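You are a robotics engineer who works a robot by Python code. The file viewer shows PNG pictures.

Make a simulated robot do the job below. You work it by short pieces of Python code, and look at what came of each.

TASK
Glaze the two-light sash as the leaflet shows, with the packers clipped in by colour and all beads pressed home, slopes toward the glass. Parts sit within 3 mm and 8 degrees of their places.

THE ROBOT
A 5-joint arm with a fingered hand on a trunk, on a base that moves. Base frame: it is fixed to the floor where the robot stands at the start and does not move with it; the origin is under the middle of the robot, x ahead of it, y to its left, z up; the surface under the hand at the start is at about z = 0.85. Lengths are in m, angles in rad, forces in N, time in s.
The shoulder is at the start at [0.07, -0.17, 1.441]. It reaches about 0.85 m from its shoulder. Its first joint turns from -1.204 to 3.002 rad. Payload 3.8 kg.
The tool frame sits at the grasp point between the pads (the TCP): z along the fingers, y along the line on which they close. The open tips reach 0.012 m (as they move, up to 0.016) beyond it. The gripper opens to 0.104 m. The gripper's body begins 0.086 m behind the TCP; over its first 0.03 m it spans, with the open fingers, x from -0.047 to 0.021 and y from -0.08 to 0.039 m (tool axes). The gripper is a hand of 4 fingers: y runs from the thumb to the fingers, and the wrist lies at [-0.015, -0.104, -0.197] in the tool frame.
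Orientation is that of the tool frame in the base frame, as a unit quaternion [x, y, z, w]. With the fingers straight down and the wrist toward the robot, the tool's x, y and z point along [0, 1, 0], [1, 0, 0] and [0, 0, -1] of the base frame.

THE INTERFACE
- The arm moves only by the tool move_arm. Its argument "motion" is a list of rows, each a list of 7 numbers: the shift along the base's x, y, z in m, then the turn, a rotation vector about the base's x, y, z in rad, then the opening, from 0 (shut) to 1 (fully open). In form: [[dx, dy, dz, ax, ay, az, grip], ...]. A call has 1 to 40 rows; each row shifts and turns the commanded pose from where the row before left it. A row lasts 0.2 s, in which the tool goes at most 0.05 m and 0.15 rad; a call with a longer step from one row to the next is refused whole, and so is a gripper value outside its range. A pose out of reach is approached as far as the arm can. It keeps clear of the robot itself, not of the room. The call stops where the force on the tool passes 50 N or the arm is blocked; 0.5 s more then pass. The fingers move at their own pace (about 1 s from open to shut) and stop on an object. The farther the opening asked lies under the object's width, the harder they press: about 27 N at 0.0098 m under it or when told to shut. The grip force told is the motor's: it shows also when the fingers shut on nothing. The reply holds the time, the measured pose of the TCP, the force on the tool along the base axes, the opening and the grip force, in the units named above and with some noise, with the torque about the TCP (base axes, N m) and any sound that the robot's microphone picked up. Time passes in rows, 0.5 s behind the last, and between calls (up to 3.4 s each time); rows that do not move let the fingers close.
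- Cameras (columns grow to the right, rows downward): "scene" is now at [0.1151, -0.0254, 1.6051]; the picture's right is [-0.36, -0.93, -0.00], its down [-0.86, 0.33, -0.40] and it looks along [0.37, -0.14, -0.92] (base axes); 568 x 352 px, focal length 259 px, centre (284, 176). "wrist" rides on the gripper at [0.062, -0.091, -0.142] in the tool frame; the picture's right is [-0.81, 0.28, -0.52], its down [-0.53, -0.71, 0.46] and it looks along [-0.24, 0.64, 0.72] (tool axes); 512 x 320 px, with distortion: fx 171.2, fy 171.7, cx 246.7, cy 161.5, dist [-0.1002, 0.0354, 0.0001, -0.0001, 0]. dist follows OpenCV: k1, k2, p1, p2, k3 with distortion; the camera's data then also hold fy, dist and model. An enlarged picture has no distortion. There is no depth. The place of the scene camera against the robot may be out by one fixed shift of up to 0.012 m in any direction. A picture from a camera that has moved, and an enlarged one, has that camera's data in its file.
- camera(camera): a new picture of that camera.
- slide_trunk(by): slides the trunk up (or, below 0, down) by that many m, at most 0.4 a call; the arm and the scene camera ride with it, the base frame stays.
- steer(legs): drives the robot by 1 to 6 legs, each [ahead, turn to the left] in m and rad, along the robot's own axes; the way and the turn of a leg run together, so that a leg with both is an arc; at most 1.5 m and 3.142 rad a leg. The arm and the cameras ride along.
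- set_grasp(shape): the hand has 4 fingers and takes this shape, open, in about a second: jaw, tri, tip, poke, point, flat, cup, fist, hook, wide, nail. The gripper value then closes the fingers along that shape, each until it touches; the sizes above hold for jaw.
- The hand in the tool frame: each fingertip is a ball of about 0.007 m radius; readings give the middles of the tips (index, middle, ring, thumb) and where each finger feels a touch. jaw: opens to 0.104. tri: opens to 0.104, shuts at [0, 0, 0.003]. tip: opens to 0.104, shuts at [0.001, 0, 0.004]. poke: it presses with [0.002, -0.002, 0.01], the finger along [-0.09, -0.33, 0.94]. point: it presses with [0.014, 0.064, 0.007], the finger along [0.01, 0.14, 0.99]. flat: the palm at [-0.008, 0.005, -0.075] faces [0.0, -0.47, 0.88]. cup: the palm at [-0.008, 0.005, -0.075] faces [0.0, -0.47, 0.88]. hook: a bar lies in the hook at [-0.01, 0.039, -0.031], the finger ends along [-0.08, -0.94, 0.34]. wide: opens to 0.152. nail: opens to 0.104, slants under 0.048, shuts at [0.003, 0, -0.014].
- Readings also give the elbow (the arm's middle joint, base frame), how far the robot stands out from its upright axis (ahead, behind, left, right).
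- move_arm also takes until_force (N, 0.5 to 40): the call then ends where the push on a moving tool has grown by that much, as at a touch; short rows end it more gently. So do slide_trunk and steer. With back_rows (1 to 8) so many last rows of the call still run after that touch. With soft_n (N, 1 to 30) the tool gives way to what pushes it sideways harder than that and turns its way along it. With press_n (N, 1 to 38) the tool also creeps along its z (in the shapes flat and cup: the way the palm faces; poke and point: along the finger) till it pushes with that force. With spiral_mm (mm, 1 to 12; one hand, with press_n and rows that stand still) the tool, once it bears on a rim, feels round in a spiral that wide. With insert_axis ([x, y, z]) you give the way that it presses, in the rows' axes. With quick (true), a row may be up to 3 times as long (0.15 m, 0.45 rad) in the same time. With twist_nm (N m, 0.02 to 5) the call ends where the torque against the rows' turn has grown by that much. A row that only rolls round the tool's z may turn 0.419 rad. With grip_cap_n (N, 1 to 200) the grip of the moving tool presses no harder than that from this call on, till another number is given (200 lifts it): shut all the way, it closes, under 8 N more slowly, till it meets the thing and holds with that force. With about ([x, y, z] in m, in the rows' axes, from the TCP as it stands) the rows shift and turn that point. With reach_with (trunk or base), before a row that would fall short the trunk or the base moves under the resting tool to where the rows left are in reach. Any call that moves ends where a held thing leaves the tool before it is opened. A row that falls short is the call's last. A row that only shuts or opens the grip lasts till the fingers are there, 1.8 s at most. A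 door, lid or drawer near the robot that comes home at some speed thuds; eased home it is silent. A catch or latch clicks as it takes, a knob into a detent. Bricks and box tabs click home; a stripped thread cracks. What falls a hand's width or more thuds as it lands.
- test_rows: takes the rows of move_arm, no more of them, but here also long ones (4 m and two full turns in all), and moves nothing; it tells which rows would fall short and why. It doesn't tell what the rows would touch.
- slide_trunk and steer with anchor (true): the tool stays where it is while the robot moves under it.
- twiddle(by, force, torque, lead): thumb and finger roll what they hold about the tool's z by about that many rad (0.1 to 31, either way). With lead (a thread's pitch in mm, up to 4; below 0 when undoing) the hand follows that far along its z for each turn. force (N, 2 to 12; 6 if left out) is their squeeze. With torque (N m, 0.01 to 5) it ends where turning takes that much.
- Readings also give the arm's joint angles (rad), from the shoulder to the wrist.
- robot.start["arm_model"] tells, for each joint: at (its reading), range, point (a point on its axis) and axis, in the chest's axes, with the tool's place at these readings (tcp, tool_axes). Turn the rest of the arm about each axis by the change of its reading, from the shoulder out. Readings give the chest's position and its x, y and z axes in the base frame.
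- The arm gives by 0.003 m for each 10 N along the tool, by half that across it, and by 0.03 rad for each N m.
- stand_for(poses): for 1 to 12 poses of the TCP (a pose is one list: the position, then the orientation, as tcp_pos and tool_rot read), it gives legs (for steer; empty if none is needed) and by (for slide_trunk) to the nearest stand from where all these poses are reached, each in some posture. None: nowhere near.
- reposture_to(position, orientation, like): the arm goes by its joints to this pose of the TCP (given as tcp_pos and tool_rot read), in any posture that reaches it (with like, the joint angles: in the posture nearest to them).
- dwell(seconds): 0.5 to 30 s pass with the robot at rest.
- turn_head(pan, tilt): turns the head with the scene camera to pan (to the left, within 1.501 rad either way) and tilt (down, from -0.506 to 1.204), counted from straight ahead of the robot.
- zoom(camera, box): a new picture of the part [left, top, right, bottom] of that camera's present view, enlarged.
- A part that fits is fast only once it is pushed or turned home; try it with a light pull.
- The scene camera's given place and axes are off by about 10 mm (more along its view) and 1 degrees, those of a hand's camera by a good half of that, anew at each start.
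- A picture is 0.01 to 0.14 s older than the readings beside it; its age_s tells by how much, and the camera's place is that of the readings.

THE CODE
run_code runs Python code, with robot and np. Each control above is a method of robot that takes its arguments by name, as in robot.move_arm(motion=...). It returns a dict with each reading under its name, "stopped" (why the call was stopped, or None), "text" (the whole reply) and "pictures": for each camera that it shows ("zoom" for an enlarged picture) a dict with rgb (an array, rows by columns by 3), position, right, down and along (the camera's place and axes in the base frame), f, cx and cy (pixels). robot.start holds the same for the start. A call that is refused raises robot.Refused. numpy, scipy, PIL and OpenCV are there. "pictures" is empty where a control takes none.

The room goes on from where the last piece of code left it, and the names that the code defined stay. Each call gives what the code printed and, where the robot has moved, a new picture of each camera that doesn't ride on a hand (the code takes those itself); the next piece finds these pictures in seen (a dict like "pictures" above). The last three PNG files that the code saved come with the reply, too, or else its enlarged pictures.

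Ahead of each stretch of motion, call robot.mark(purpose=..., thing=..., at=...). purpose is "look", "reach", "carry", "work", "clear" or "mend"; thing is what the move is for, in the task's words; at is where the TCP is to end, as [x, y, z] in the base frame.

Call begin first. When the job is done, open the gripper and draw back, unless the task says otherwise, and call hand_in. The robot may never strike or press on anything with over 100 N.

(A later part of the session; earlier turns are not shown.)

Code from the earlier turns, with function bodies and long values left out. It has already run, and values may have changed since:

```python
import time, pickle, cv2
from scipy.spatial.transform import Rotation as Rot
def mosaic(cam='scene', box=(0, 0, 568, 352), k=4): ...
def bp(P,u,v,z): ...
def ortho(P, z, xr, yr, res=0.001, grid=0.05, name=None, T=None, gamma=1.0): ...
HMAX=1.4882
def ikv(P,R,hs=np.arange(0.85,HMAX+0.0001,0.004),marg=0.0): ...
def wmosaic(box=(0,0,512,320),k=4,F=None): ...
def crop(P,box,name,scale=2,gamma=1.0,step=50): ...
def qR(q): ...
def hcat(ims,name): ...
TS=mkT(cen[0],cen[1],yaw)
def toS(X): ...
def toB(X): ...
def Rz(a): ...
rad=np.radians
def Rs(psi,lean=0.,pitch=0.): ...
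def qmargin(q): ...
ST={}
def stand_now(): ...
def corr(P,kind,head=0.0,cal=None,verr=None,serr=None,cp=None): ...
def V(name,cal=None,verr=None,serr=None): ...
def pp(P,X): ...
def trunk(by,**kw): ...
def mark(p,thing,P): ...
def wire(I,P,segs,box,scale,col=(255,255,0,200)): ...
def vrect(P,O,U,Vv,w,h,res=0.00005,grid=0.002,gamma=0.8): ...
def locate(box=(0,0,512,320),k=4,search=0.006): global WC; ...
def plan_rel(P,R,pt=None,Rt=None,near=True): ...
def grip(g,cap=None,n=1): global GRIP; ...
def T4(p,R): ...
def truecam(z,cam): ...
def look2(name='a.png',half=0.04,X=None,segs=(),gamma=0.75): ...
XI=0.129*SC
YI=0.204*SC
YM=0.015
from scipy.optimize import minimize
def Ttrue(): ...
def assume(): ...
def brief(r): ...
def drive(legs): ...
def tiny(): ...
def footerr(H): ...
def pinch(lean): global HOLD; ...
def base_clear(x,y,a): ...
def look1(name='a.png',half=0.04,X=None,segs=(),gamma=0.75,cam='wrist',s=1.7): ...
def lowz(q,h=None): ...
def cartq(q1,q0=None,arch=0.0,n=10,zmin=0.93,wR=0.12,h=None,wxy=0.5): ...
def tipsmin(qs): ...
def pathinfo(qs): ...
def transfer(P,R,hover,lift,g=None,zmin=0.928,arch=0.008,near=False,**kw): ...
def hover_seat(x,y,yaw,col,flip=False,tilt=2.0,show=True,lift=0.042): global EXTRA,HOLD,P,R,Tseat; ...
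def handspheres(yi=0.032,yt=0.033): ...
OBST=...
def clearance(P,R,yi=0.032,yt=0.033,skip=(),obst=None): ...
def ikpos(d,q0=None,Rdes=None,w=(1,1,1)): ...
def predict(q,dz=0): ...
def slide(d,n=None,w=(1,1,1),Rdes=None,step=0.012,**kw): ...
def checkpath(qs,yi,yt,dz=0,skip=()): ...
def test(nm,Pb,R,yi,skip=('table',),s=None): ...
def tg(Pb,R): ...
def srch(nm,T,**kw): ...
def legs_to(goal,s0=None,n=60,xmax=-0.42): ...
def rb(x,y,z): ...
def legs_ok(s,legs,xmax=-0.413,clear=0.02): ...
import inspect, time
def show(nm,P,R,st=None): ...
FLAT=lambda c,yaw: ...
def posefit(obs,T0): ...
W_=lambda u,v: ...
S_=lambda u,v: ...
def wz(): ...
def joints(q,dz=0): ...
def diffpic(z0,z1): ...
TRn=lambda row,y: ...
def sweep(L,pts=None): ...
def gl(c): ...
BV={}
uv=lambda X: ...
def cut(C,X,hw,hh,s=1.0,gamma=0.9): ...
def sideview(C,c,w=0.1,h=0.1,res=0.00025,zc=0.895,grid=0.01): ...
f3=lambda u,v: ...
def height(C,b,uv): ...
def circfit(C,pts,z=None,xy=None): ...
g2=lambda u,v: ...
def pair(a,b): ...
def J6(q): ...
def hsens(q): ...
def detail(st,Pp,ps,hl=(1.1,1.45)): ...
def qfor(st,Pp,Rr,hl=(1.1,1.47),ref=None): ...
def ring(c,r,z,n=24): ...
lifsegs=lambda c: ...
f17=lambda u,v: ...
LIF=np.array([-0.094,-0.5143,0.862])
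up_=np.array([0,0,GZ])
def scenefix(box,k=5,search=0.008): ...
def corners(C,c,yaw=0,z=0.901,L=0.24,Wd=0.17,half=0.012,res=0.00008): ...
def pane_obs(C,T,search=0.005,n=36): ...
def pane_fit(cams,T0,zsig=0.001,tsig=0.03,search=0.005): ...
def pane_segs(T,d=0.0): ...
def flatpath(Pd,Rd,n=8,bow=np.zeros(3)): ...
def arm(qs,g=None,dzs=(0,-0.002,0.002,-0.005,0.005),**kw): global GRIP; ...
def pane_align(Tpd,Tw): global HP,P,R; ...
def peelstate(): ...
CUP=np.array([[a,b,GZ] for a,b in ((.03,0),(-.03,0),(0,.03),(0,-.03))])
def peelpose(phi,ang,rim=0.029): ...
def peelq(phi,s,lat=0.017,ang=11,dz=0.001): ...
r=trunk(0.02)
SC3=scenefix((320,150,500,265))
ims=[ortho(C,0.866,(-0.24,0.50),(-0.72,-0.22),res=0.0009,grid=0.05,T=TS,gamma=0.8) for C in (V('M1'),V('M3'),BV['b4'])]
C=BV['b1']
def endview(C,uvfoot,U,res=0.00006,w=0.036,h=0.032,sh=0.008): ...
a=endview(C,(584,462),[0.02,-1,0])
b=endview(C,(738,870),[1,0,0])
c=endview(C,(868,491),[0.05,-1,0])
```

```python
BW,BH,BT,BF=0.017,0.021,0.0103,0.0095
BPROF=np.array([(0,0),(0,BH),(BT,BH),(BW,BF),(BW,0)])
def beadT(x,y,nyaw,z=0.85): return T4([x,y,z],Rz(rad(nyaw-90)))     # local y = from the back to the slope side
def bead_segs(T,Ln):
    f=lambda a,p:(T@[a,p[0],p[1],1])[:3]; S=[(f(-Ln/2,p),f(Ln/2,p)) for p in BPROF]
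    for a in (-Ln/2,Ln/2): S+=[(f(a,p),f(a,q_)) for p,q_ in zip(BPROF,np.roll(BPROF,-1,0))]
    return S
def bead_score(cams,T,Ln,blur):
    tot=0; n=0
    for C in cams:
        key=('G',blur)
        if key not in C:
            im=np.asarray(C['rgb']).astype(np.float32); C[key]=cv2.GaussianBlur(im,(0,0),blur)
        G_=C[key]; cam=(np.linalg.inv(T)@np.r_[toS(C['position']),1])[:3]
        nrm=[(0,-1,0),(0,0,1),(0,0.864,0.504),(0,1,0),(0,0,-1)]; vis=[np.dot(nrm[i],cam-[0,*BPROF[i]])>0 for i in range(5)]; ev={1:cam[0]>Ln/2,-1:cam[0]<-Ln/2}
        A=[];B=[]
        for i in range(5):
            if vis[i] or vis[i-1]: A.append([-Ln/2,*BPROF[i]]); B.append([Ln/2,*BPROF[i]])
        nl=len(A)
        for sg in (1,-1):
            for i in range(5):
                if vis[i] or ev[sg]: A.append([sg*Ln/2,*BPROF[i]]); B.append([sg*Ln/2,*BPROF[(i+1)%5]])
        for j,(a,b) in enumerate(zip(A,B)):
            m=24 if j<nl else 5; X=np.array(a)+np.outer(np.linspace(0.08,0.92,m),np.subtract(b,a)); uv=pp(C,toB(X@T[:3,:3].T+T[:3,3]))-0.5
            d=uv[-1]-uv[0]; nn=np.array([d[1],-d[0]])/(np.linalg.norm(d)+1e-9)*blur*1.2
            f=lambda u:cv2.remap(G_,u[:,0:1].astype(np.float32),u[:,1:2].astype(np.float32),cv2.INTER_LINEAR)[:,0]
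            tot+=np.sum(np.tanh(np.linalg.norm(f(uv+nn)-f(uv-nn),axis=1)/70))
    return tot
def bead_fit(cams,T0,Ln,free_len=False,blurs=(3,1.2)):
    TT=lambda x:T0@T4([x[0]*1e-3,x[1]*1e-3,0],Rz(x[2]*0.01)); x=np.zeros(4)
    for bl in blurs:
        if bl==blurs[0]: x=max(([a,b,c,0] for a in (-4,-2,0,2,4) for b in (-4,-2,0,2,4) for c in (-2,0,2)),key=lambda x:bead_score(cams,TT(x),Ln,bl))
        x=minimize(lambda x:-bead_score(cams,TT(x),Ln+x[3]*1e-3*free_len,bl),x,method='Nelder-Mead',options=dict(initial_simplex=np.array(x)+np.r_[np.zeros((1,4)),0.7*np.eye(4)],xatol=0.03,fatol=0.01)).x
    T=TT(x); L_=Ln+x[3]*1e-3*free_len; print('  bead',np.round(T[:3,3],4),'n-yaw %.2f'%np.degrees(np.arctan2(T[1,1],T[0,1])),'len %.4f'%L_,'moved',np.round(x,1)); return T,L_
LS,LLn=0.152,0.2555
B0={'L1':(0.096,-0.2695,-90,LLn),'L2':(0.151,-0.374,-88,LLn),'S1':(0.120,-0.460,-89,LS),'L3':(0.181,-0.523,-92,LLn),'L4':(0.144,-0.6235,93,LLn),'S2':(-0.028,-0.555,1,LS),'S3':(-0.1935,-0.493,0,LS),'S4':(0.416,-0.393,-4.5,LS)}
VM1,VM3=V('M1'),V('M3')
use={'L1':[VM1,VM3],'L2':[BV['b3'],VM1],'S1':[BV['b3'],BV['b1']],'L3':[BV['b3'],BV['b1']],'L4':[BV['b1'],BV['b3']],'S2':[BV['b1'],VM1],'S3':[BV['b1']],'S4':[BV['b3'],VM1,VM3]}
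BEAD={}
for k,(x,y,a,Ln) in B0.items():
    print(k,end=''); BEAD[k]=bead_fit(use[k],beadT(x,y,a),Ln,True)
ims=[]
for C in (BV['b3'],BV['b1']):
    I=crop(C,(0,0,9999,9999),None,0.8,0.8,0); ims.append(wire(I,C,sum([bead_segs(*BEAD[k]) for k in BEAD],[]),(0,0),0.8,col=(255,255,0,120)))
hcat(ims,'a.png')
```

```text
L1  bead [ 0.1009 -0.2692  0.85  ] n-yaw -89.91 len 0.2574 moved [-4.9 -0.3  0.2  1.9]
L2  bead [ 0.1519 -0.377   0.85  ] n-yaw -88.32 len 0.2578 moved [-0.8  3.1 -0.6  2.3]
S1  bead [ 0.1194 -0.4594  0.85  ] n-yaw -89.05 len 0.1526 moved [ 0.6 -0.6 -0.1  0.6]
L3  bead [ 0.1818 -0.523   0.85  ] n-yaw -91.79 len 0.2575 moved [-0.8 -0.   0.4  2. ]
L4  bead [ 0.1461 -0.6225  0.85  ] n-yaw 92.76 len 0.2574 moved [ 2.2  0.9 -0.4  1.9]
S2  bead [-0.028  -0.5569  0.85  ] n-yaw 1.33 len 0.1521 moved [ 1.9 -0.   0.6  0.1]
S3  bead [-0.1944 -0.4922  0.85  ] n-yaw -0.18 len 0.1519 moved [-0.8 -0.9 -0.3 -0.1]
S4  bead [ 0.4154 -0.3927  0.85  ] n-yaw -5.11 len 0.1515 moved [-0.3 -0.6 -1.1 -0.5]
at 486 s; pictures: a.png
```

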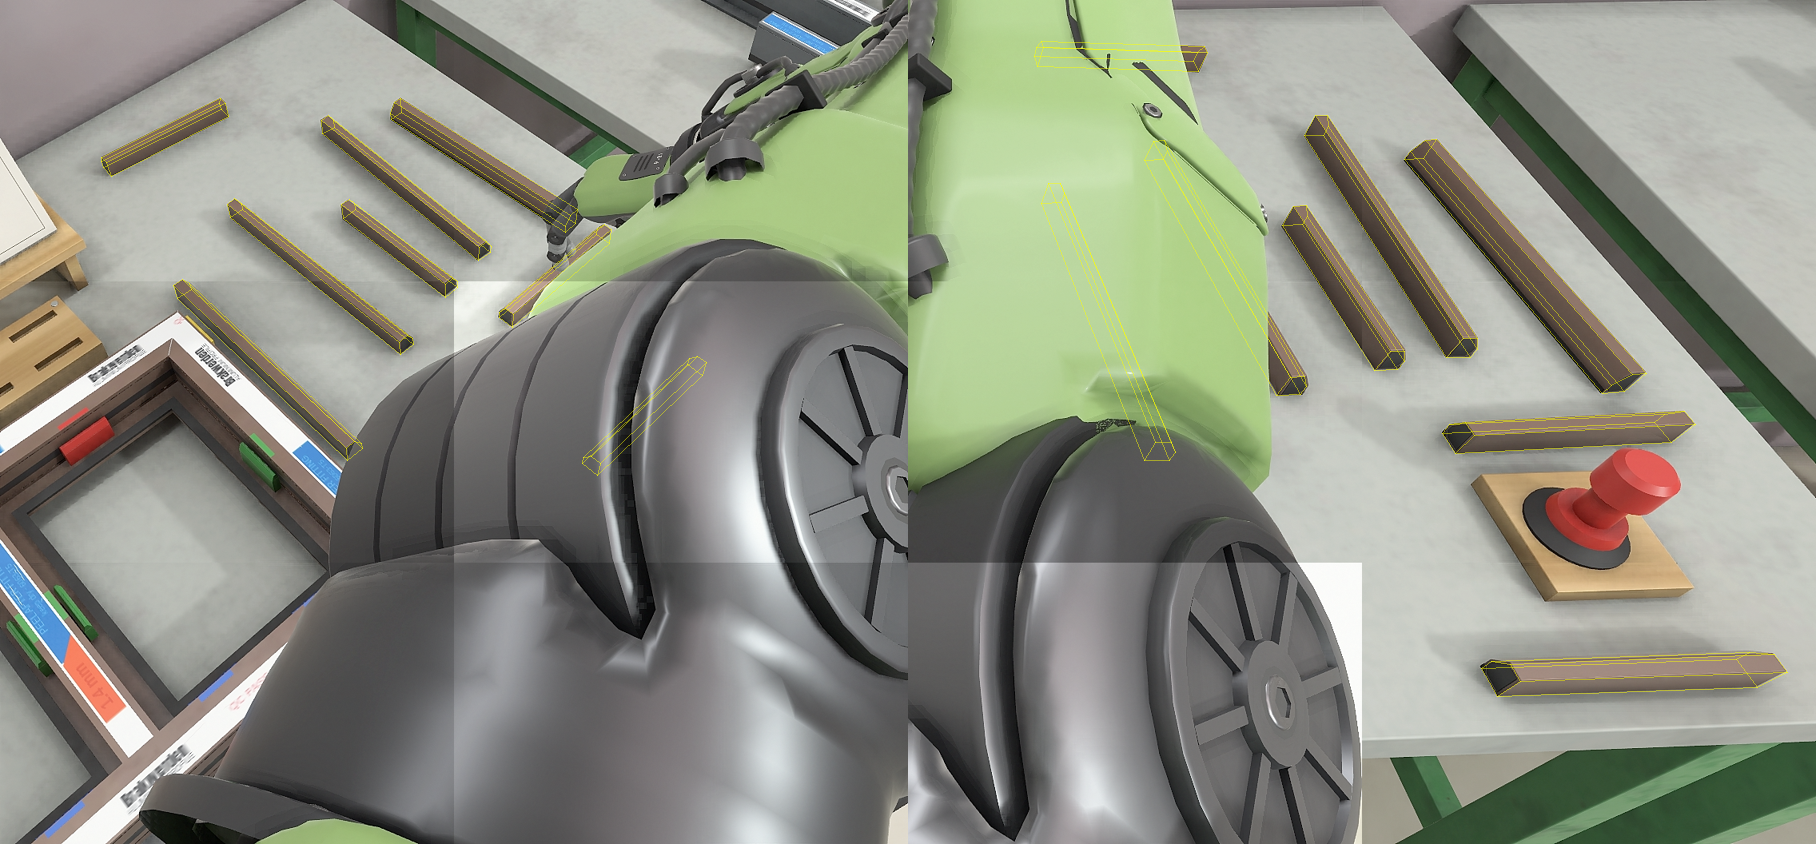

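```python
LS,LLn=0.152,0.257; ZB=0.9045; GAP=0.0005
SEAT={'NL':beadT(-XI+GAP,0.1093,0,ZB),'NR':beadT(-XI+GAP,-0.1093,0,ZB),'FL':beadT(XI-GAP,0.1093,180,ZB),'FR':beadT(XI-GAP,-0.1093,180,ZB),
      'LL':beadT(0,YI-GAP,-90,ZB),'LR':beadT(0,YM+GAP,90,ZB),'RL':beadT(0,-YM-GAP,-90,ZB),'RR':beadT(0,-YI+GAP,90,ZB)}
def beadG(ty,pitch=12,hb=0.0145,lean=0,along=0.0):
    """tool pose in the bead's frame; T: thumb on the back, F: fingers on the back"""
    Rg=Rs(90,lean,-pitch) if ty=='T' else Rs(-90,lean,pitch)
    mid=np.array([along,0.006,hb+0.0115*np.tan(rad(pitch))]); return T4(mid-Rg@[0,-0.0005,0.0033],Rg)
PR=lambda T:(T[:3,3],T[:3,:3])
xs=np.arange(-0.42,-0.67,-0.04); ys=np.arange(0.45,-1.0,-0.05); hd=rad(np.arange(-70,131,10))
STs=np.array([(x,y,a) for x in xs for y in ys for a in hd if base_clear(x,y,a)>0.02]); print(len(STs))
def pose_ok2(stands,Pp,Rr,hlim=(1.12,1.43),q1max=1.5):
    S=np.array(stands); Q=Rot.from_rotvec(np.outer(S[:,2],[0,0,1])).as_matrix(); m=np.full(len(S),-1.); Hh=np.zeros(len(S))
    s=ikv(np.einsum('nji,nj->ni',Q,np.array(Pp)-np.c_[S[:,:2],np.zeros(len(S))]),np.einsum('nji,jk->nik',Q,Rr),hs=np.arange(hlim[0],hlim[1]+1e-6,0.0125),marg=0.03)
    for i,k in enumerate(s):
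        k=[u for u in k if u[1][1]>0.35 and u[1][0]<q1max]
        if k: Hh[i],q=max(k,key=lambda u:qmargin(u[1])); m[i]=qmargin(q)
    return m,Hh
def robust(stands,T,hlim=(1.13,1.43)):
    Pp,Rr=PR(T); m,Hh=pose_ok2(stands,Pp,Rr,hlim); I=np.nonzero(m>0.03)[0]; m[m<=0.03]=-1
    for dd,dp in (([.012,0,0],0),([-.012,0,0],0),([0,.012,0],0),([0,-.012,0],0),([0,0,0],2),([0,0,0],-2)):
        if not len(I): break
        m1,h1=pose_ok2(np.array(stands)[I],Pp+dd,Rz(rad(dp))@Rr,(hlim[0]-0.05,hlim[1]+0.045)); m[I]=np.minimum(m[I],np.where(np.abs(h1-Hh[I])<0.04,m1+0.02,-1)); I=I[m[I]>0.03]
    return m,Hh
RB={}
t0=time.time()
for ty in 'TF':
    for k in BEAD: RB[k,ty]=robust(STs,BEAD[k][0]@beadG(ty))
    for k in SEAT: RB[k,ty]=robust(STs,SEAT[k]@beadG(ty),(1.13,1.445))
print(time.time()-t0)
for k in list(BEAD)+list(SEAT):
    for ty in 'TF':
        m=RB[k,ty][0]; I=m>0.1; print(k,ty,I.sum(),'best %.2f'%m.max(), (np.round(STs[I].min(0)*[1,1,57.3],2),np.round(STs[I].max(0)*[1,1,57.3],2)) if I.any() else '')
tiny()
```

```text
3318
9.898371458053589
L1 T 37 best 0.60 (array([-0.62, -0.35, 10.  ]), array([-0.42,  0.35, 70.01]))
L1 F 43 best 0.20 (array([-0.62, -0.5 , 10.  ]), array([-0.42,  0.05, 60.  ]))
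L2 T 31 best 0.56 (array([-0.58, -0.45, 20.  ]), array([-0.42,  0.25, 70.01]))
L2 F 23 best 0.21 (array([-0.58, -0.55, 10.  ]), array([-0.42,  0.  , 60.  ]))
S1 T 41 best 0.54 (array([-0.62, -0.4 , 20.  ]), array([-0.42,  0.15, 60.  ]))
S1 F 25 best 0.21 (array([-0.62, -0.75, 10.  ]), array([-0.42, -0.15, 70.01]))
L3 T 19 best 0.46 (array([-0.54, -0.45, 30.  ]), array([-0.42,  0.  , 60.  ]))
L3 F 9 best 0.17 (array([-0.54, -0.55, 20.  ]), array([-0.42, -0.3 , 50.  ]))
L4 T 44 best 0.44 (array([-0.58, -0.95, 30.  ]), array([-0.42, -0.25, 90.01]))
L4 F 7 best 0.45 (array([-0.54, -0.55, 10.  ]), array([-0.42, -0.2 , 40.  ]))
S2 T 238 best 0.82 (array([ -0.66,  -0.95, -10.  ]), array([ -0.42,   0.15, 100.01]))
S2 F 0 best -1.00 
S3 T 180 best 0.56 (array([ -0.66,  -0.95, -30.  ]), array([ -0.42,   0.25, 120.01]))
S3 F 1 best 0.14 (array([-0.54, -0.95, 90.01]), array([-0.54, -0.95, 90.01]))
S4 T 2 best 0.13 (array([-0.42, -0.1 , 50.  ]), array([-0.42, -0.05, 60.  ]))
S4 F 0 best -1.00 
NL T 78 best 0.56 (array([ -0.66,  -0.55, -10.  ]), array([ -0.46,   0.45, 120.01]))
NL F 5 best 0.13 (array([-0.58, -0.4 , 90.01]), array([-0.42, -0.3 , 90.01]))
NR T 148 best 0.55 (array([ -0.66,  -0.75, -20.  ]), array([ -0.42,   0.45, 120.01]))
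NR F 0 best 0.09 
FL T 1 best 0.11 (array([-0.42, -0.25, 90.01]), array([-0.42, -0.25, 90.01]))
FL F 3 best 0.56 (array([-0.46, -0.35, 70.01]), array([-0.42, -0.25, 80.01]))
FR T 1 best 0.11 (array([-0.42, -0.35, 70.01]), array([-0.42, -0.35, 70.01]))
FR F 2 best 0.42 (array([-0.54, -0.4 , 60.  ]), array([-0.42, -0.35, 60.  ]))
LL T 3 best 0.16 (array([-0.66,  0.25, 40.  ]), array([-0.58,  0.45, 60.  ]))
LL F 79 best 0.19 (array([-0.66, -0.3 , 10.  ]), array([-0.42,  0.45, 80.01]))
LR T 380 best 0.55 (array([-0.66, -0.6 , 10.  ]), array([ -0.42,   0.4 , 120.01]))
LR F 4 best 0.44 (array([-0.66,  0.05, 10.  ]), array([-0.54,  0.4 , 40.  ]))
RL T 15 best 0.47 (array([-0.66,  0.15, 20.  ]), array([-0.5 ,  0.45, 50.  ]))
RL F 87 best 0.20 (array([-0.66, -0.4 ,  0.  ]), array([-0.42,  0.4 , 70.01]))
RR T 350 best 0.54 (array([-0.66, -0.85,  0.  ]), array([ -0.42,   0.3 , 120.01]))
RR F 7 best 0.50 (array([ -0.66,  -0.4 , -10.  ]), array([-0.42,  0.35, 60.  ]))
at 486 s; pictures: a.png
```

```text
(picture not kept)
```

```python
xs=np.arange(-0.415,-0.64,-0.03); ys=np.arange(0.45,-0.9,-0.04); hd=rad(np.arange(-30,131,8))
STs=np.array([(x,y,a) for x in xs for y in ys for a in hd if base_clear(x,y,a)>0.02]); print(len(STs))
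t0=time.time(); RC={}
def RBq(k,ty,pi,ln):
    if (k,ty,pi,ln) not in RC:
        T=(BEAD[k][0] if k in BEAD else SEAT[k])@beadG(ty,pi,lean=ln); RC[k,ty,pi,ln]=robust(STs,T,(1.12,1.43 if k in BEAD else 1.445))
    return RC[k,ty,pi,ln]
for k,ty in (('FL','T'),('FR','T'),('FL','F'),('FR','F'),('S4','T'),('S1','F'),('S2','T'),('S3','T'),('NL','T'),('NR','T')):
    print(k,ty,'  '.join('p%d l%d: %d/%.2f'%(pi,ln,(RBq(k,ty,pi,ln)[0]>0.1).sum(),RBq(k,ty,pi,ln)[0].max()) for pi in (4,12) for ln in (-15,0,15)))
print(time.time()-t0); tiny()
```

```text
4389
FL T p4 l-15: 20/0.26  p4 l0: 0/0.09  p4 l15: 0/-1.00  p12 l-15: 15/0.25  p12 l0: 0/0.08  p12 l15: 0/-1.00
FR T p4 l-15: 11/0.20  p4 l0: 0/0.08  p4 l15: 0/-1.00  p12 l-15: 6/0.17  p12 l0: 0/0.06  p12 l15: 0/-1.00
FL F p4 l-15: 99/0.77  p4 l0: 60/0.75  p4 l15: 307/0.81  p12 l-15: 47/0.59  p12 l0: 9/0.50  p12 l15: 71/0.19
FR F p4 l-15: 98/0.74  p4 l0: 92/0.76  p4 l15: 413/0.77  p12 l-15: 35/0.60  p12 l0: 2/0.43  p12 l15: 135/0.25
S4 T p4 l-15: 3/0.36  p4 l0: 0/-1.00  p4 l15: 14/0.19  p12 l-15: 13/0.64  p12 l0: 3/0.17  p12 l15: 39/0.35
S1 F p4 l-15: 547/0.37  p4 l0: 240/0.32  p4 l15: 61/0.27  p12 l-15: 274/0.27  p12 l0: 62/0.21  p12 l15: 17/0.18
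S2 T p4 l-15: 438/0.88  p4 l0: 466/0.83  p4 l15: 450/0.92  p12 l-15: 347/0.85  p12 l0: 373/0.76  p12 l15: 356/0.69
S3 T p4 l-15: 328/0.49  p4 l0: 379/0.43  p4 l15: 400/0.51  p12 l-15: 240/0.62  p12 l0: 301/0.53  p12 l15: 333/0.54
NL T p4 l-15: 77/0.54  p4 l0: 147/0.51  p4 l15: 231/0.71  p12 l-15: 51/0.56  p12 l0: 116/0.55  p12 l15: 168/0.72
NR T p4 l-15: 193/0.66  p4 l0: 292/0.53  p4 l15: 374/0.72  p12 l-15: 137/0.65  p12 l0: 222/0.55  p12 l15: 289/0.68
29.628411531448364
at 486 s; pictures: a.png
```

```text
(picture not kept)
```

```python
def dcost(A,B):
    A=np.atleast_2d(A)[:,None]; B=np.atleast_2d(B)[None]; d=B[...,:2]-A[...,:2]; L_=np.hypot(d[...,0],d[...,1]); a=np.arctan2(d[...,1],d[...,0]); w=lambda t:np.abs((t+np.pi)%(2*np.pi)-np.pi)
    t=np.minimum(w(a-A[...,2])+w(B[...,2]-a),w(a+np.pi-A[...,2])+w(B[...,2]-a-np.pi)); t=np.where(L_<0.005,w(B[...,2]-A[...,2]),t)
    c=L_+0.2*t; return np.where(c<1e-6,0,c+0.2)
LIFM=np.max([robust(STs,T4(LIF+up_,Rs(ps,0)))[0] for ps in range(-60,121,20)],0)
def step(cost,I,m):
    J=np.nonzero(m>0.1)[0]
    if not len(J) or not len(I): return None
    D=cost[:,None]+dcost(I if I.ndim==2 else STs[I],STs[J]); k=D.argmin(0); return D.min(0)+1.0*np.maximum(0.22-m[J],0),J,k
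OPT=[(12,0,0.),(12,-15,0.08),(12,15,0.08),(4,0,0.15),(4,-15,0.23),(4,15,0.23)]
import itertools
def plan(seq,start,first=None):
    # state: dict stand index -> (cost, history)
    cost=np.zeros(1); I=np.array([start]); hist=[[]]
    if first is not None:
        c,J,k=step(cost,I,first); cost,I,hist=c,J,[[('lifter',j)] for j in J]
    for b,s,ty in seq:
        bestc={}
        for pi,ln,pen in OPT:
            o=step(cost,I,RBq(b,ty,pi,ln)[0])
            if o is None: continue
            c1,J1,k1=o; o=step(c1,J1,RBq(s,ty,pi,ln)[0])
            if o is None: continue
            c2,J2,k2=o
            for c,j,k in zip(c2,J2,k2):
                if j not in bestc or c+pen<bestc[j][0]: bestc[j]=(c+pen,hist[k1[k]]+[((b,ty,pi,ln),J1[k]),((s,ty,pi,ln),j)])
        if not bestc: return 99,[]
        I=np.array(list(bestc)); cost=np.array([bestc[j][0] for j in I]); hist=[bestc[j][1] for j in I]
    i=cost.argmin(); return cost[i],hist[i]
def showplan(c,h):
    print('cost %.2f'%c)
    for nm,j in h: print('   ',nm,np.round(STs[j]*[1,1,57.3],3),'' if nm=='lifter' else 'm %.2f h %.2f'%(RC[nm][0][j],RC[nm][1][j]))
t0=time.time(); res_=[]
for far1,far2 in (('FL','FR'),('FR','FL')):
  for a,b in (('S2','S3'),('S3','S2')):
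    for n1,n2 in (('NL','NR'),('NR','NL')):
        jobs=[('S1',far1,'F'),(a,far2,'T'),(b,n1,'T'),('S4',n2,'T')]
        for o in itertools.permutations(jobs):
            if o[0][0] in ('S2','S3') and o[0][1][0]=='N': res_.append(plan(o,stand_now(),LIFM))
res_.sort(key=lambda r:r[0]); print(time.time()-t0)
for r_ in res_[:3]: showplan(*r_)
tiny()
```

```text
34.662314891815186
cost 3.18
    lifter [-0.595  0.09  18.001] 
    ('S3', 'T', 12, 0) [-0.595  0.09  18.001] m 0.27 h 1.41
    ('NR', 'T', 12, 0) [-0.595  0.09  18.001] m 0.22 h 1.35
    ('S2', 'T', 12, -15) [-0.595  0.09  18.001] m 0.34 h 1.20
    ('FL', 'T', 12, -15) [-0.445 -0.19  82.006] m 0.16 h 1.18
    ('S1', 'F', 4, -15) [-0.445 -0.19  58.004] m 0.13 h 1.41
    ('FR', 'F', 4, -15) [-0.445 -0.19  58.004] m 0.31 h 1.39
    ('S4', 'T', 12, 15) [-0.445 -0.19  58.004] m 0.22 h 1.20
    ('NL', 'T', 12, 15) [ -0.475  -0.27  122.009] m 0.21 h 1.40
cost 3.34
    lifter [-0.625  0.05  18.001] 
    ('S2', 'T', 12, 0) [-0.625  0.05  18.001] m 0.23 h 1.15
    ('NR', 'T', 12, 0) [-0.625  0.05  18.001] m 0.35 h 1.36
    ('S3', 'T', 4, -15) [-0.625  0.05  18.001] m 0.46 h 1.41
    ('FL', 'T', 4, -15) [-0.445 -0.19  74.005] m 0.21 h 1.17
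    ('S1', 'F', 4, -15) [-0.445 -0.19  58.004] m 0.13 h 1.41
    ('FR', 'F', 4, -15) [-0.445 -0.19  58.004] m 0.31 h 1.39
    ('S4', 'T', 12, 15) [-0.445 -0.19  58.004] m 0.22 h 1.20
    ('NL', 'T', 12, 15) [ -0.475  -0.27  122.009] m 0.21 h 1.40
cost 3.49
    lifter [-0.595  0.09  18.001] 
    ('S3', 'T', 12, 0) [-0.595  0.09  18.001] m 0.27 h 1.41
    ('NR', 'T', 12, 0) [-0.595  0.09  18.001] m 0.22 h 1.35
    ('S2', 'T', 12, -15) [-0.595  0.09  18.001] m 0.34 h 1.20
    ('FL', 'T', 12, -15) [-0.445 -0.19  82.006] m 0.16 h 1.18
    ('S4', 'T', 12, 15) [-0.445 -0.19  58.004] m 0.22 h 1.20
    ('NL', 'T', 12, 15) [ -0.565  -0.39  106.008] m 0.26 h 1.34
    ('S1', 'F', 4, -15) [-0.565 -0.39  74.005] m 0.23 h 1.39
    ('FR', 'F', 4, -15) [-0.565 -0.39  74.005] m 0.46 h 1.36
at 486 s; pictures: a.png
```

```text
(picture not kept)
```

```python
def sols(st,T,hl=(1.1,1.47)):
    k=ikv(((T[:3,3]-[st[0],st[1],0])@Rz(st[2]))[None],Rz(st[2]).T@T[:3,:3],hs=np.arange(hl[0],hl[1],0.005),marg=0.02)[0]
    return [u for u in k if u[1][1]>0.3 and u[1][0]<1.5]
def shows(nm,st,T): print(nm,['h %.3f m %.2f s %.1f %s'%(h,qmargin(q),hsens(q)[0],np.round(q,2)) for h,q in sols(st,T)])
st=(-0.595,0.09,rad(18))
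for ps in (-60,-40,-20,0,20,40): shows('lifter %d'%ps,st,T4(LIF+up_,Rs(ps,0)))
shows('S3',st,BEAD['S3'][0]@beadG('T')); shows('NR',st,SEAT['NR']@beadG('T')); shows('NL',st,SEAT['NL']@beadG('T')); shows('S2',st,BEAD['S2'][0]@beadG('T',lean=-15)); shows('S2',st,BEAD['S2'][0]@beadG('T'))
Tl_=Ttrue(); tool=lambda S:[((Tl_@np.r_[a,1])[:3],(Tl_@np.r_[b,1])[:3]) for a,b in S]
segs=tool([(np.array(a)*[1,-1,-1]+[0,-0.001,0.053],np.array(b)*[1,-1,-1]+[0,-0.001,0.053]) for a,b in lifsegs(np.zeros(3))])
cs=look2('a.png',X=(Tl_@[0,0,0.025,1])[:3],segs=segs,half=0.05)
```

```text
lifter -60 []
lifter -40 []
lifter -20 ['h 1.339 m 0.12 s 1.0 [-1.03  1.56  1.04  0.15  2.12]']
lifter 0 ['h 1.312 m 0.21 s 1.4 [-0.94  1.53  0.88  0.5   1.78]']
lifter 20 ['h 1.256 m 0.23 s 2.1 [-0.93  1.58  0.68  0.91  1.55]']
lifter 40 []
S3 ['h 1.406 m 0.29 s 1.2 [-0.59  1.    0.74  0.55  1.2 ]']
NR ['h 1.244 m 0.05 s 1.3 [-0.77  1.69  2.46 -1.13  1.91]', 'h 1.350 m 0.31 s 2.2 [-0.49  0.77  2.2  -0.97  0.95]']
NL []
S2 ['h 1.203 m 0.38 s 1.9 [-0.74  1.53  0.83  0.35  1.53]']
S2 ['h 1.120 m 0.10 s 3.8 [-0.75  1.63  0.55  0.81  1.82]']
at 486 s; pictures: a.png
```

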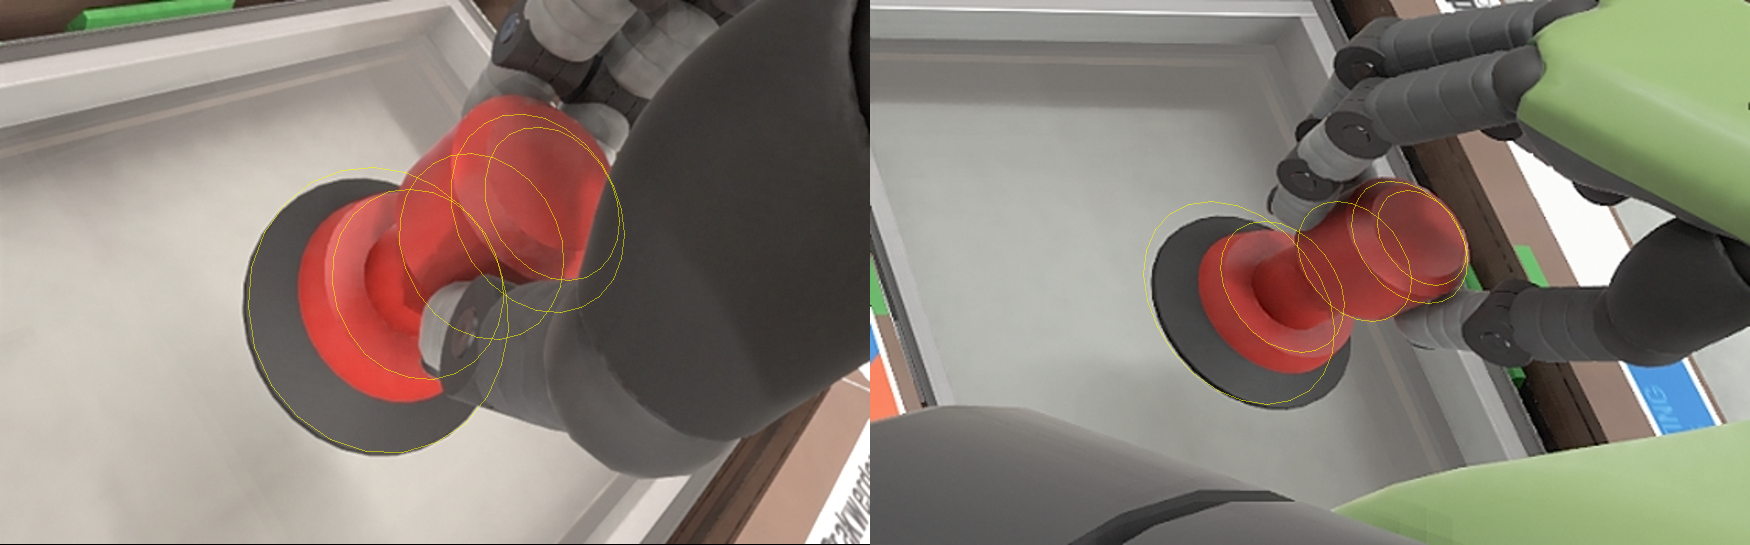

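```python
LPAD=np.array([-0.0955,-0.517,0.862]); h,q=qfor(st,LPAD+up_,Rs(0,0)); print(h)
L=legs_to(st)
EXTRA=CUP; qs=cartq(q,arch=0.05,zmin=0.945,wR=0.2); print([(np.round(predict(x)[0],3).tolist(),round(float(lowz(x)),3)) for x in qs]); EXTRA=np.zeros((0,3))
assert min(lowz(x) for x in qs[1:])>0.93
mark('carry','suction lifter',LPAD+up_)
r=arm(qs); sweep(L); tiny()
```

```text
1.3114066441098762
  legs [(-0.094, 50), (-0.232, -18), (0.069, -52)] cost 0.93
[([-0.002, -0.123, 0.986], 0.926), ([0.016, -0.12, 1.002], 0.943), ([0.034, -0.115, 1.016], 0.958), ([0.051, -0.109, 1.029], 0.971), ([0.067, -0.102, 1.038], 0.981), ([0.082, -0.093, 1.044], 0.987), ([0.095, -0.083, 1.045], 0.989), ([0.105, -0.072, 1.04], 0.985), ([0.114, -0.061, 1.033], 0.979), ([0.12, -0.048, 1.024], 0.97)]
t 487.9 [ 0.1212 -0.0502  1.0256] F [0.1, -0.4, -0.9] w 0.0210 ff 27 h 1.4202
   ([-0.58, 0.33], 54, [0.19, 0.14, 1.02])
   ([-0.59, 0.3], 71, [0.19, 0.34, 1.02])
   ([-0.6, 0.27], 88, [0.14, 0.53, 1.02])
   ([-0.61, 0.19], 82, [0.16, 0.38, 1.02])
   ([-0.62, 0.12], 76, [0.16, 0.22, 1.02])
   ([-0.64, 0.04], 70, [0.14, 0.07, 1.02])
   ([-0.63, 0.06], 53, [0.13, -0.15, 1.02])
   ([-0.62, 0.08], 36, [0.05, -0.35, 1.02])
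   ([-0.59, 0.09], 18, [-0.09, -0.52, 1.02])
at 488 s; pictures: scene, a.png
```

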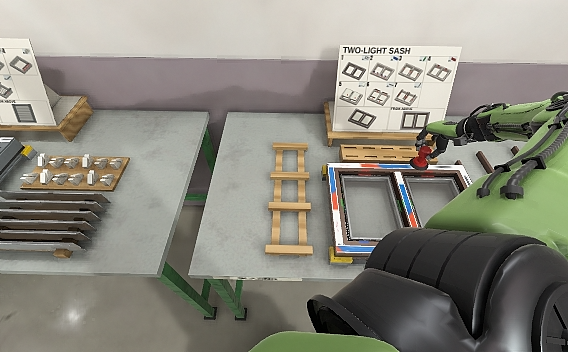

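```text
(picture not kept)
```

```python
drive(L); brief(robot.turn_head(pan=-0.85,tilt=0.85)); assume(); print(ST['pt'],ST['Rt'])
padsegs=[(np.array(a),np.array(b)) for a,b in zip(*(lambda c:(c,c[1:]+c[:1]))([(-0.138,-0.478,0.862),(-0.054,-0.478,0.862),(-0.054,-0.562,0.862),(-0.138,-0.562,0.862)]))]
cs=look2('a.png',X=[-0.096,-0.52,0.89],segs=padsegs+bead_segs(BEAD['S2'][0],LS)+bead_segs(BEAD['S3'][0],LS),half=0.12)
```

```text
t 494.6 [-0.0975 -0.521   1.0235] F [-0.5, 0.2, -0.5] w 0.0209 ff 27 h 1.4174
  stand -0.596 0.088 17.9
t 495.8 [-0.0973 -0.5209  1.0236] F [-0.1, 0.8, -1.5] w 0.0205 ff 27 h 1.4174
[-0.0955 -0.5207  1.0238] [[-0.003   1.      0.0041]
 [ 1.      0.003  -0.0001]
 [-0.0001  0.0041 -1.    ]]
at 496 s; pictures: scene, a.png
```

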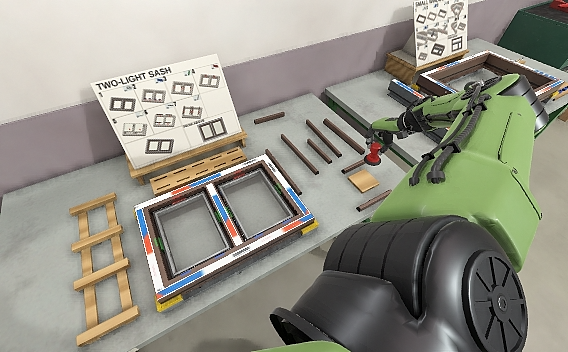

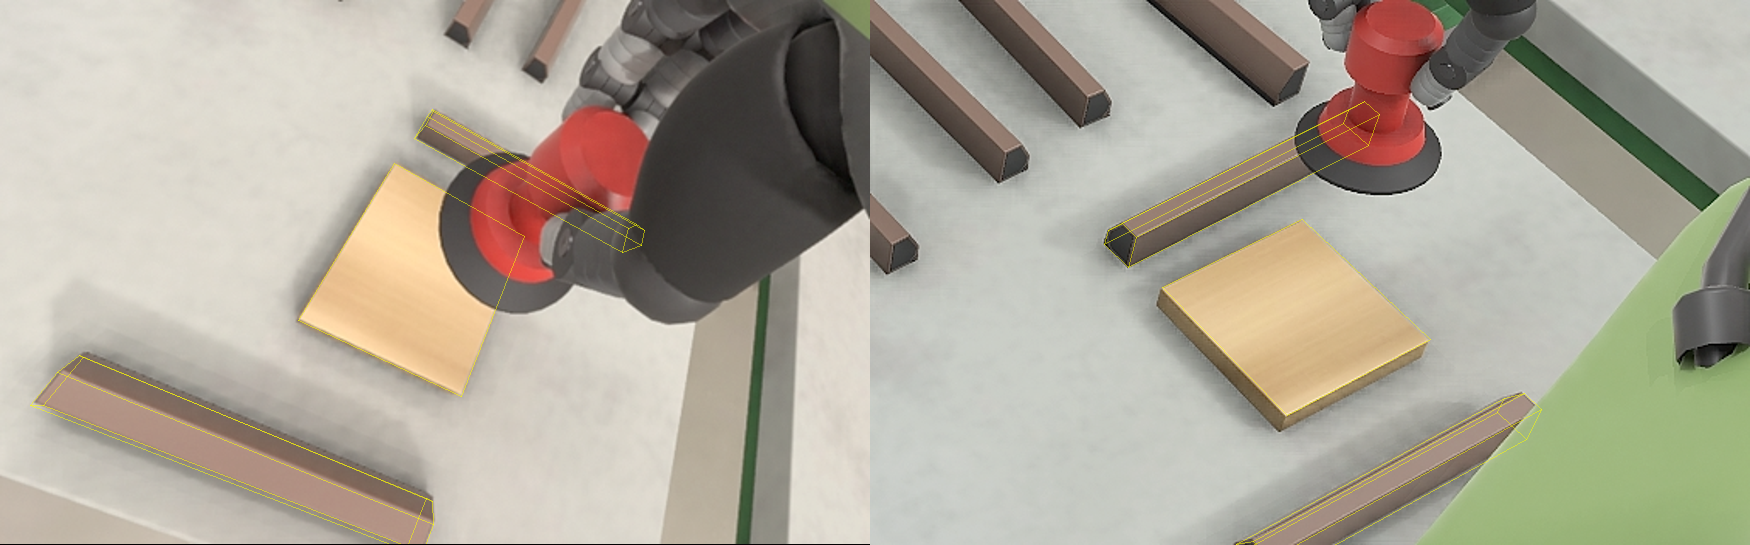

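```python
BV['b5']=corr(mosaic(box=(240,100,400,225),k=5),'s',ST['th'])
trunk(-0.095); r=trunk(-0.02,until_force=4); assume(); print(ST['pt'])
mark('clear','suction lifter',ST['pt']+[0,0,0.06])
grip(0.55); trunk(0.06); assume()
cs=look2('a.png',X=[-0.096,-0.52,0.89],segs=padsegs+lifsegs(np.array([-0.097,-0.521,0.862])),half=0.08)
```

```text
t 497.4 [-0.0963 -0.5214  0.9297] F [0.3, 0.4, -0.3] w 0.0205 ff 27 h 1.3236
t 499.2 [-0.098  -0.5215  0.9157] F [-0.1, -0.2, -1.1] w 0.0205 ff 27 h 1.3086 the force on the tool changed by as much as was asked; the c
[-0.0955 -0.5215  0.9168]
t 500.5 [-0.0981 -0.5214  0.9159] F [0.9, 0.2, 0.7] w 0.0570 ff 0 h 1.3086
  tips [0.0085, 0.0362, 0.0041] [0.0002, -0.0374, 0.0033]
t 501.8 [-0.0967 -0.5215  0.9742] F [0.8, 0.9, -0.2] w 0.0573 ff 0 h 1.3690
at 502 s; pictures: scene, a.png
```

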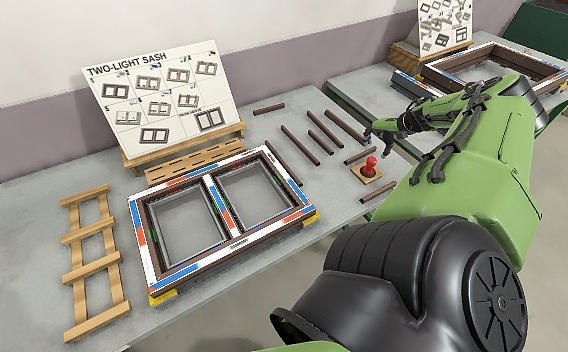

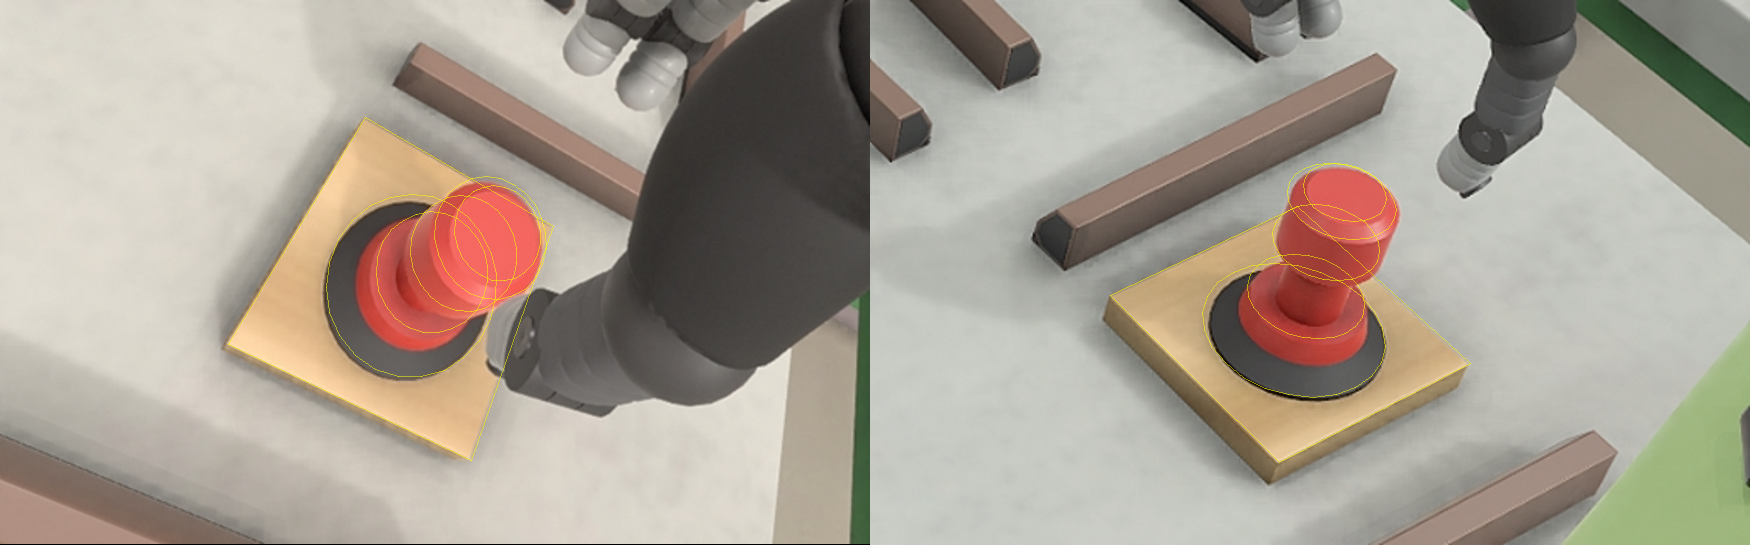

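```python
OBST={k:v for k,v in OBST.items() if k in ('sashL','sashR','sashN','sashF','mull','rack','table')}
OBST['lifter']=([-0.117,-0.54,0.86],[-0.08,-0.504,0.929]); OBST['board']=([0.36,-0.22,0.85],[0.52,0.22,1.18]); OBST['shelf']=([0.30,-0.23,0.85],[0.52,0.23,0.90])
def bead_fit6(cams,T0,Ln,sig=(3,3,1.5,0.5,0.5,2),blurs=(3,1.2),grid=True,free_len=False,verbose=True):
    """sig: mm along, across, up; deg roll, pitch, yaw"""
    c=np.array([0,0.006,0.017]); sig=np.array(sig,float)
    TT=lambda x:T0@T4(c+np.array(x[:3])*1e-3,Rot.from_rotvec(rad(np.array(x[3:6])*[3,0.6,0.6])).as_matrix())@T4(-c,np.eye(3))
    sg=sig/[1,1,1,3,0.6,0.6]; f=lambda x,bl:-bead_score(cams,TT(x),Ln+x[6]*1e-3*free_len,bl)+1.0*np.sum((np.array(x[:6])/sg)**2)+0.01*x[6]**2
    x=np.zeros(7)
    if grid:
        g=lambda i,n:np.linspace(-1.3,1.3,n)*sg[i]
        x=np.array(min(([0,b,0,r_,p_,y_,0] for b in g(1,7) for r_ in (g(3,5) if sig[3]>2 else [0]) for p_ in (g(4,3) if sig[4]>1 else [0]) for y_ in g(5,5)),key=lambda x:f(x,blurs[0])))
        x[0]=min(np.linspace(-2,2,13)*sg[0],key=lambda a:f(np.r_[a,x[1:]],blurs[0]))
    for bl in blurs:
        for rep in range(2): s=minimize(f,x,args=(bl,),method='Nelder-Mead',options=dict(initial_simplex=x+np.r_[np.zeros((1,7)),0.25*bl*np.diag(np.minimum(np.r_[sg,1],1))],xatol=0.04,fatol=0.03,maxfev=500)); x=s.x
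    T=TT(x)
    if verbose: print('  bead',np.round(T[:3,3],4),'score %.0f'%-s.fun,'moved mm',np.round(x[:3],1),'deg',np.round(x[3:6]*[3,.6,.6],2),'dlen %.1f'%(x[6]*free_len))
    return T
def beadpic(C,T,Ln,name='a.png',extra=(),w=1500):
    S_=bead_segs(T,Ln); uv=np.array([pp(C,toB(a)) for s in S_ for a in s]); Hh,Ww=C['rgb'].shape[:2]
    box=(int(max(uv[:,0].min()-70,0)),int(max(uv[:,1].min()-70,0)),int(min(uv[:,0].max()+70,Ww)),int(min(uv[:,1].max()+70,Hh))); sc=min(w/(box[2]-box[0]),800/(box[3]-box[1]),3)
    I=wire(crop(C,box,None,sc,0.7,0),C,S_,box[:2],sc,col=(255,255,0,120))
    if extra: wire(I,C,extra,box[:2],sc,col=(0,255,255,120))
    if name: I.save(name)
    return I
def wview(): assume(); return truecam(wmosaic(box=(0,0,512,320),k=4),'wrist')
def go(P,R,hover,lift=0.0,g=None,zmin=0.935,arch=0.02,near=True,obs=None,step=0.04,astep=0.12,wR=0.12):
    q,dh=plan_rel(P,R,near=near); up=max(lift,dh+hover); h1=ST['cp'][2]+dh
    assert ST['cp'][2]+up<HMAX-0.002,(ST['cp'][2]+up)
    qs=cartq(q,arch=arch,zmin=zmin,h=ST['cp'][2]+up,wR=wR); cl=checkpath(qs,0.03,0.03,dz=up,skip=('table',)); print('  path:',pathinfo(qs),'+%.3f'%up,cl)
    assert all(float(v.split()[1])>8 for v in cl.values())
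    if abs(up)>0.003: trunk(up)
    arm(qs,g=g,step=step,astep=astep); d=h1+hover-ST['cp'][2]
    if abs(d)>0.004: trunk(d)
GB=beadG('T'); Tb=BEAD['S3'][0]; P,R=PR(Tb@GB)
mark('reach','short bead',P); go(P,R,0.035,g=0.33,zmin=0.89,arch=0.03)
Wv=wview(); Tb=bead_fit6([Wv],Tb,LS,free_len=True); beadpic(Wv,Tb,LS); print(ST['pt']-(Tb@GB)[:3,3],ST['fingertips'])
```

```text
path: rows 6, lowest 0.813, highest TCP 0.976, most tilt 12 deg +0.074 {}
t 503.3 [-0.0979 -0.5225  1.0493] F [0.4, -0.6, 0.3] w 0.0573 ff 0 h 1.4430
t 505.0 [-0.1887 -0.4929  0.9068] F [0.0, -0.3, 0.0] w 0.0352 ff 0 h 1.4447
  bead [-0.1937 -0.4903  0.851 ] score 39 moved mm [-1.8  0.7  1. ] deg [-0.17  0.02 -0.11] dlen -1.1
[0.0011 0.0004 0.035 ] [[0.0078, 0.0241, 0.0045], [-0.0086, 0.0242, 0.0042], [-0.0252, -0.0071, -0.0552], [-0.0004, -0.0252, 0.0028]]
at 505 s; pictures: scene, a.png
```

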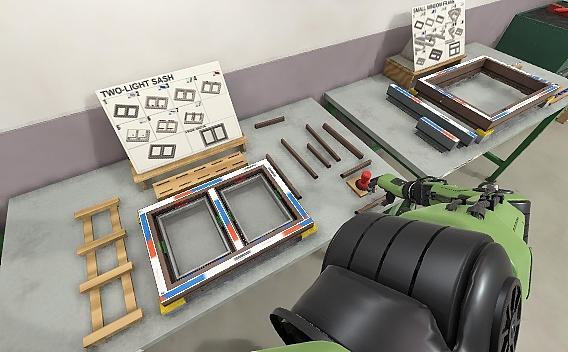

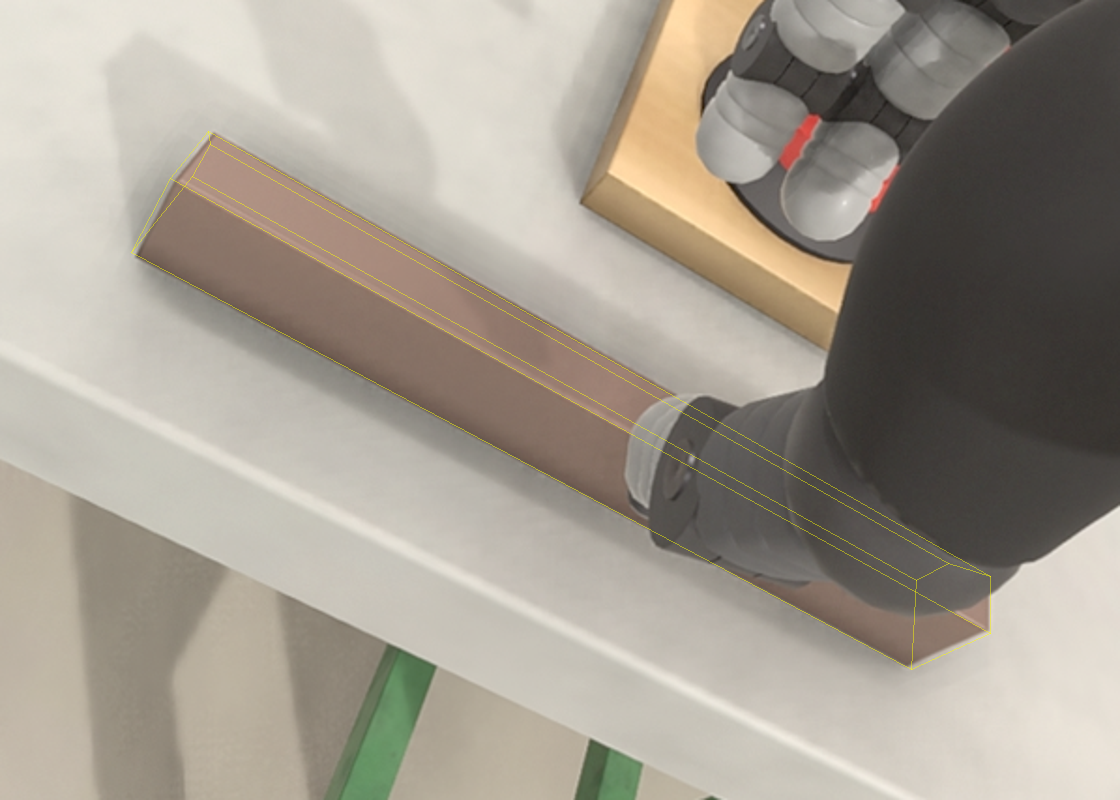

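```python
trunk(-0.0355,until_force=4)
Wv=wview(); Tb=bead_fit6([Wv],Tb,0.1515,sig=(1,1,1.5,0.5,0.5,0.5),grid=False); print(np.round((np.linalg.inv(Tb)@Ttrue()-GB)[:3,3]*1000,1))
r=grip(0.0,cap=15); print(r.get('touch'),r['fingertips'])
Wv=wview(); Tb2=bead_fit6([Wv],Tb,0.1515,sig=(1,2,1.5,5,1,1)); beadpic(Wv,Tb2,0.1515)
HB=np.linalg.inv(Ttrue())@Tb2; print([np.round((np.linalg.inv(HB)@np.r_[t,1])[:3]*1000,1) for t in r['touch'] if t])
```

```text
t 507.8 [-0.1883 -0.4932  0.8714] F [0.4, 0.2, -0.2] w 0.0352 ff 0 h 1.4094
  bead [-0.1931 -0.4917  0.8521] score 34 moved mm [1.3 0.6 1. ] deg [-0.09  0.05  0.23] dlen -0.0
[-0.2  0.4 -0.2]
t 509.3 [-0.1883 -0.493   0.8716] F [0.2, -0.4, 0.2] w 0.0108 ff 10 h 1.4095
  tips [0.0092, 0.0103, 0.0046] [-0.0001, -0.0165, 0.0025]
[[0.0094, 0.0052, 0.0059], None, None, [-0.0002, -0.0093, 0.0051]] [[0.0092, 0.0103, 0.0046], [-0.009, 0.01, 0.003], [-0.0252, -0.0071, -0.0552], [-0.0001, -0.0165, 0.0025]]
  bead [-0.1949 -0.4916  0.8522] score 36 moved mm [ 0.  -1.7  0.1] deg [-0.37  0.27 -0.12] dlen 0.0
[array([-9.8, 14.4, 15.6]), array([-0.2,  0.1, 13.2])]
at 509 s; pictures: scene, a.png
```

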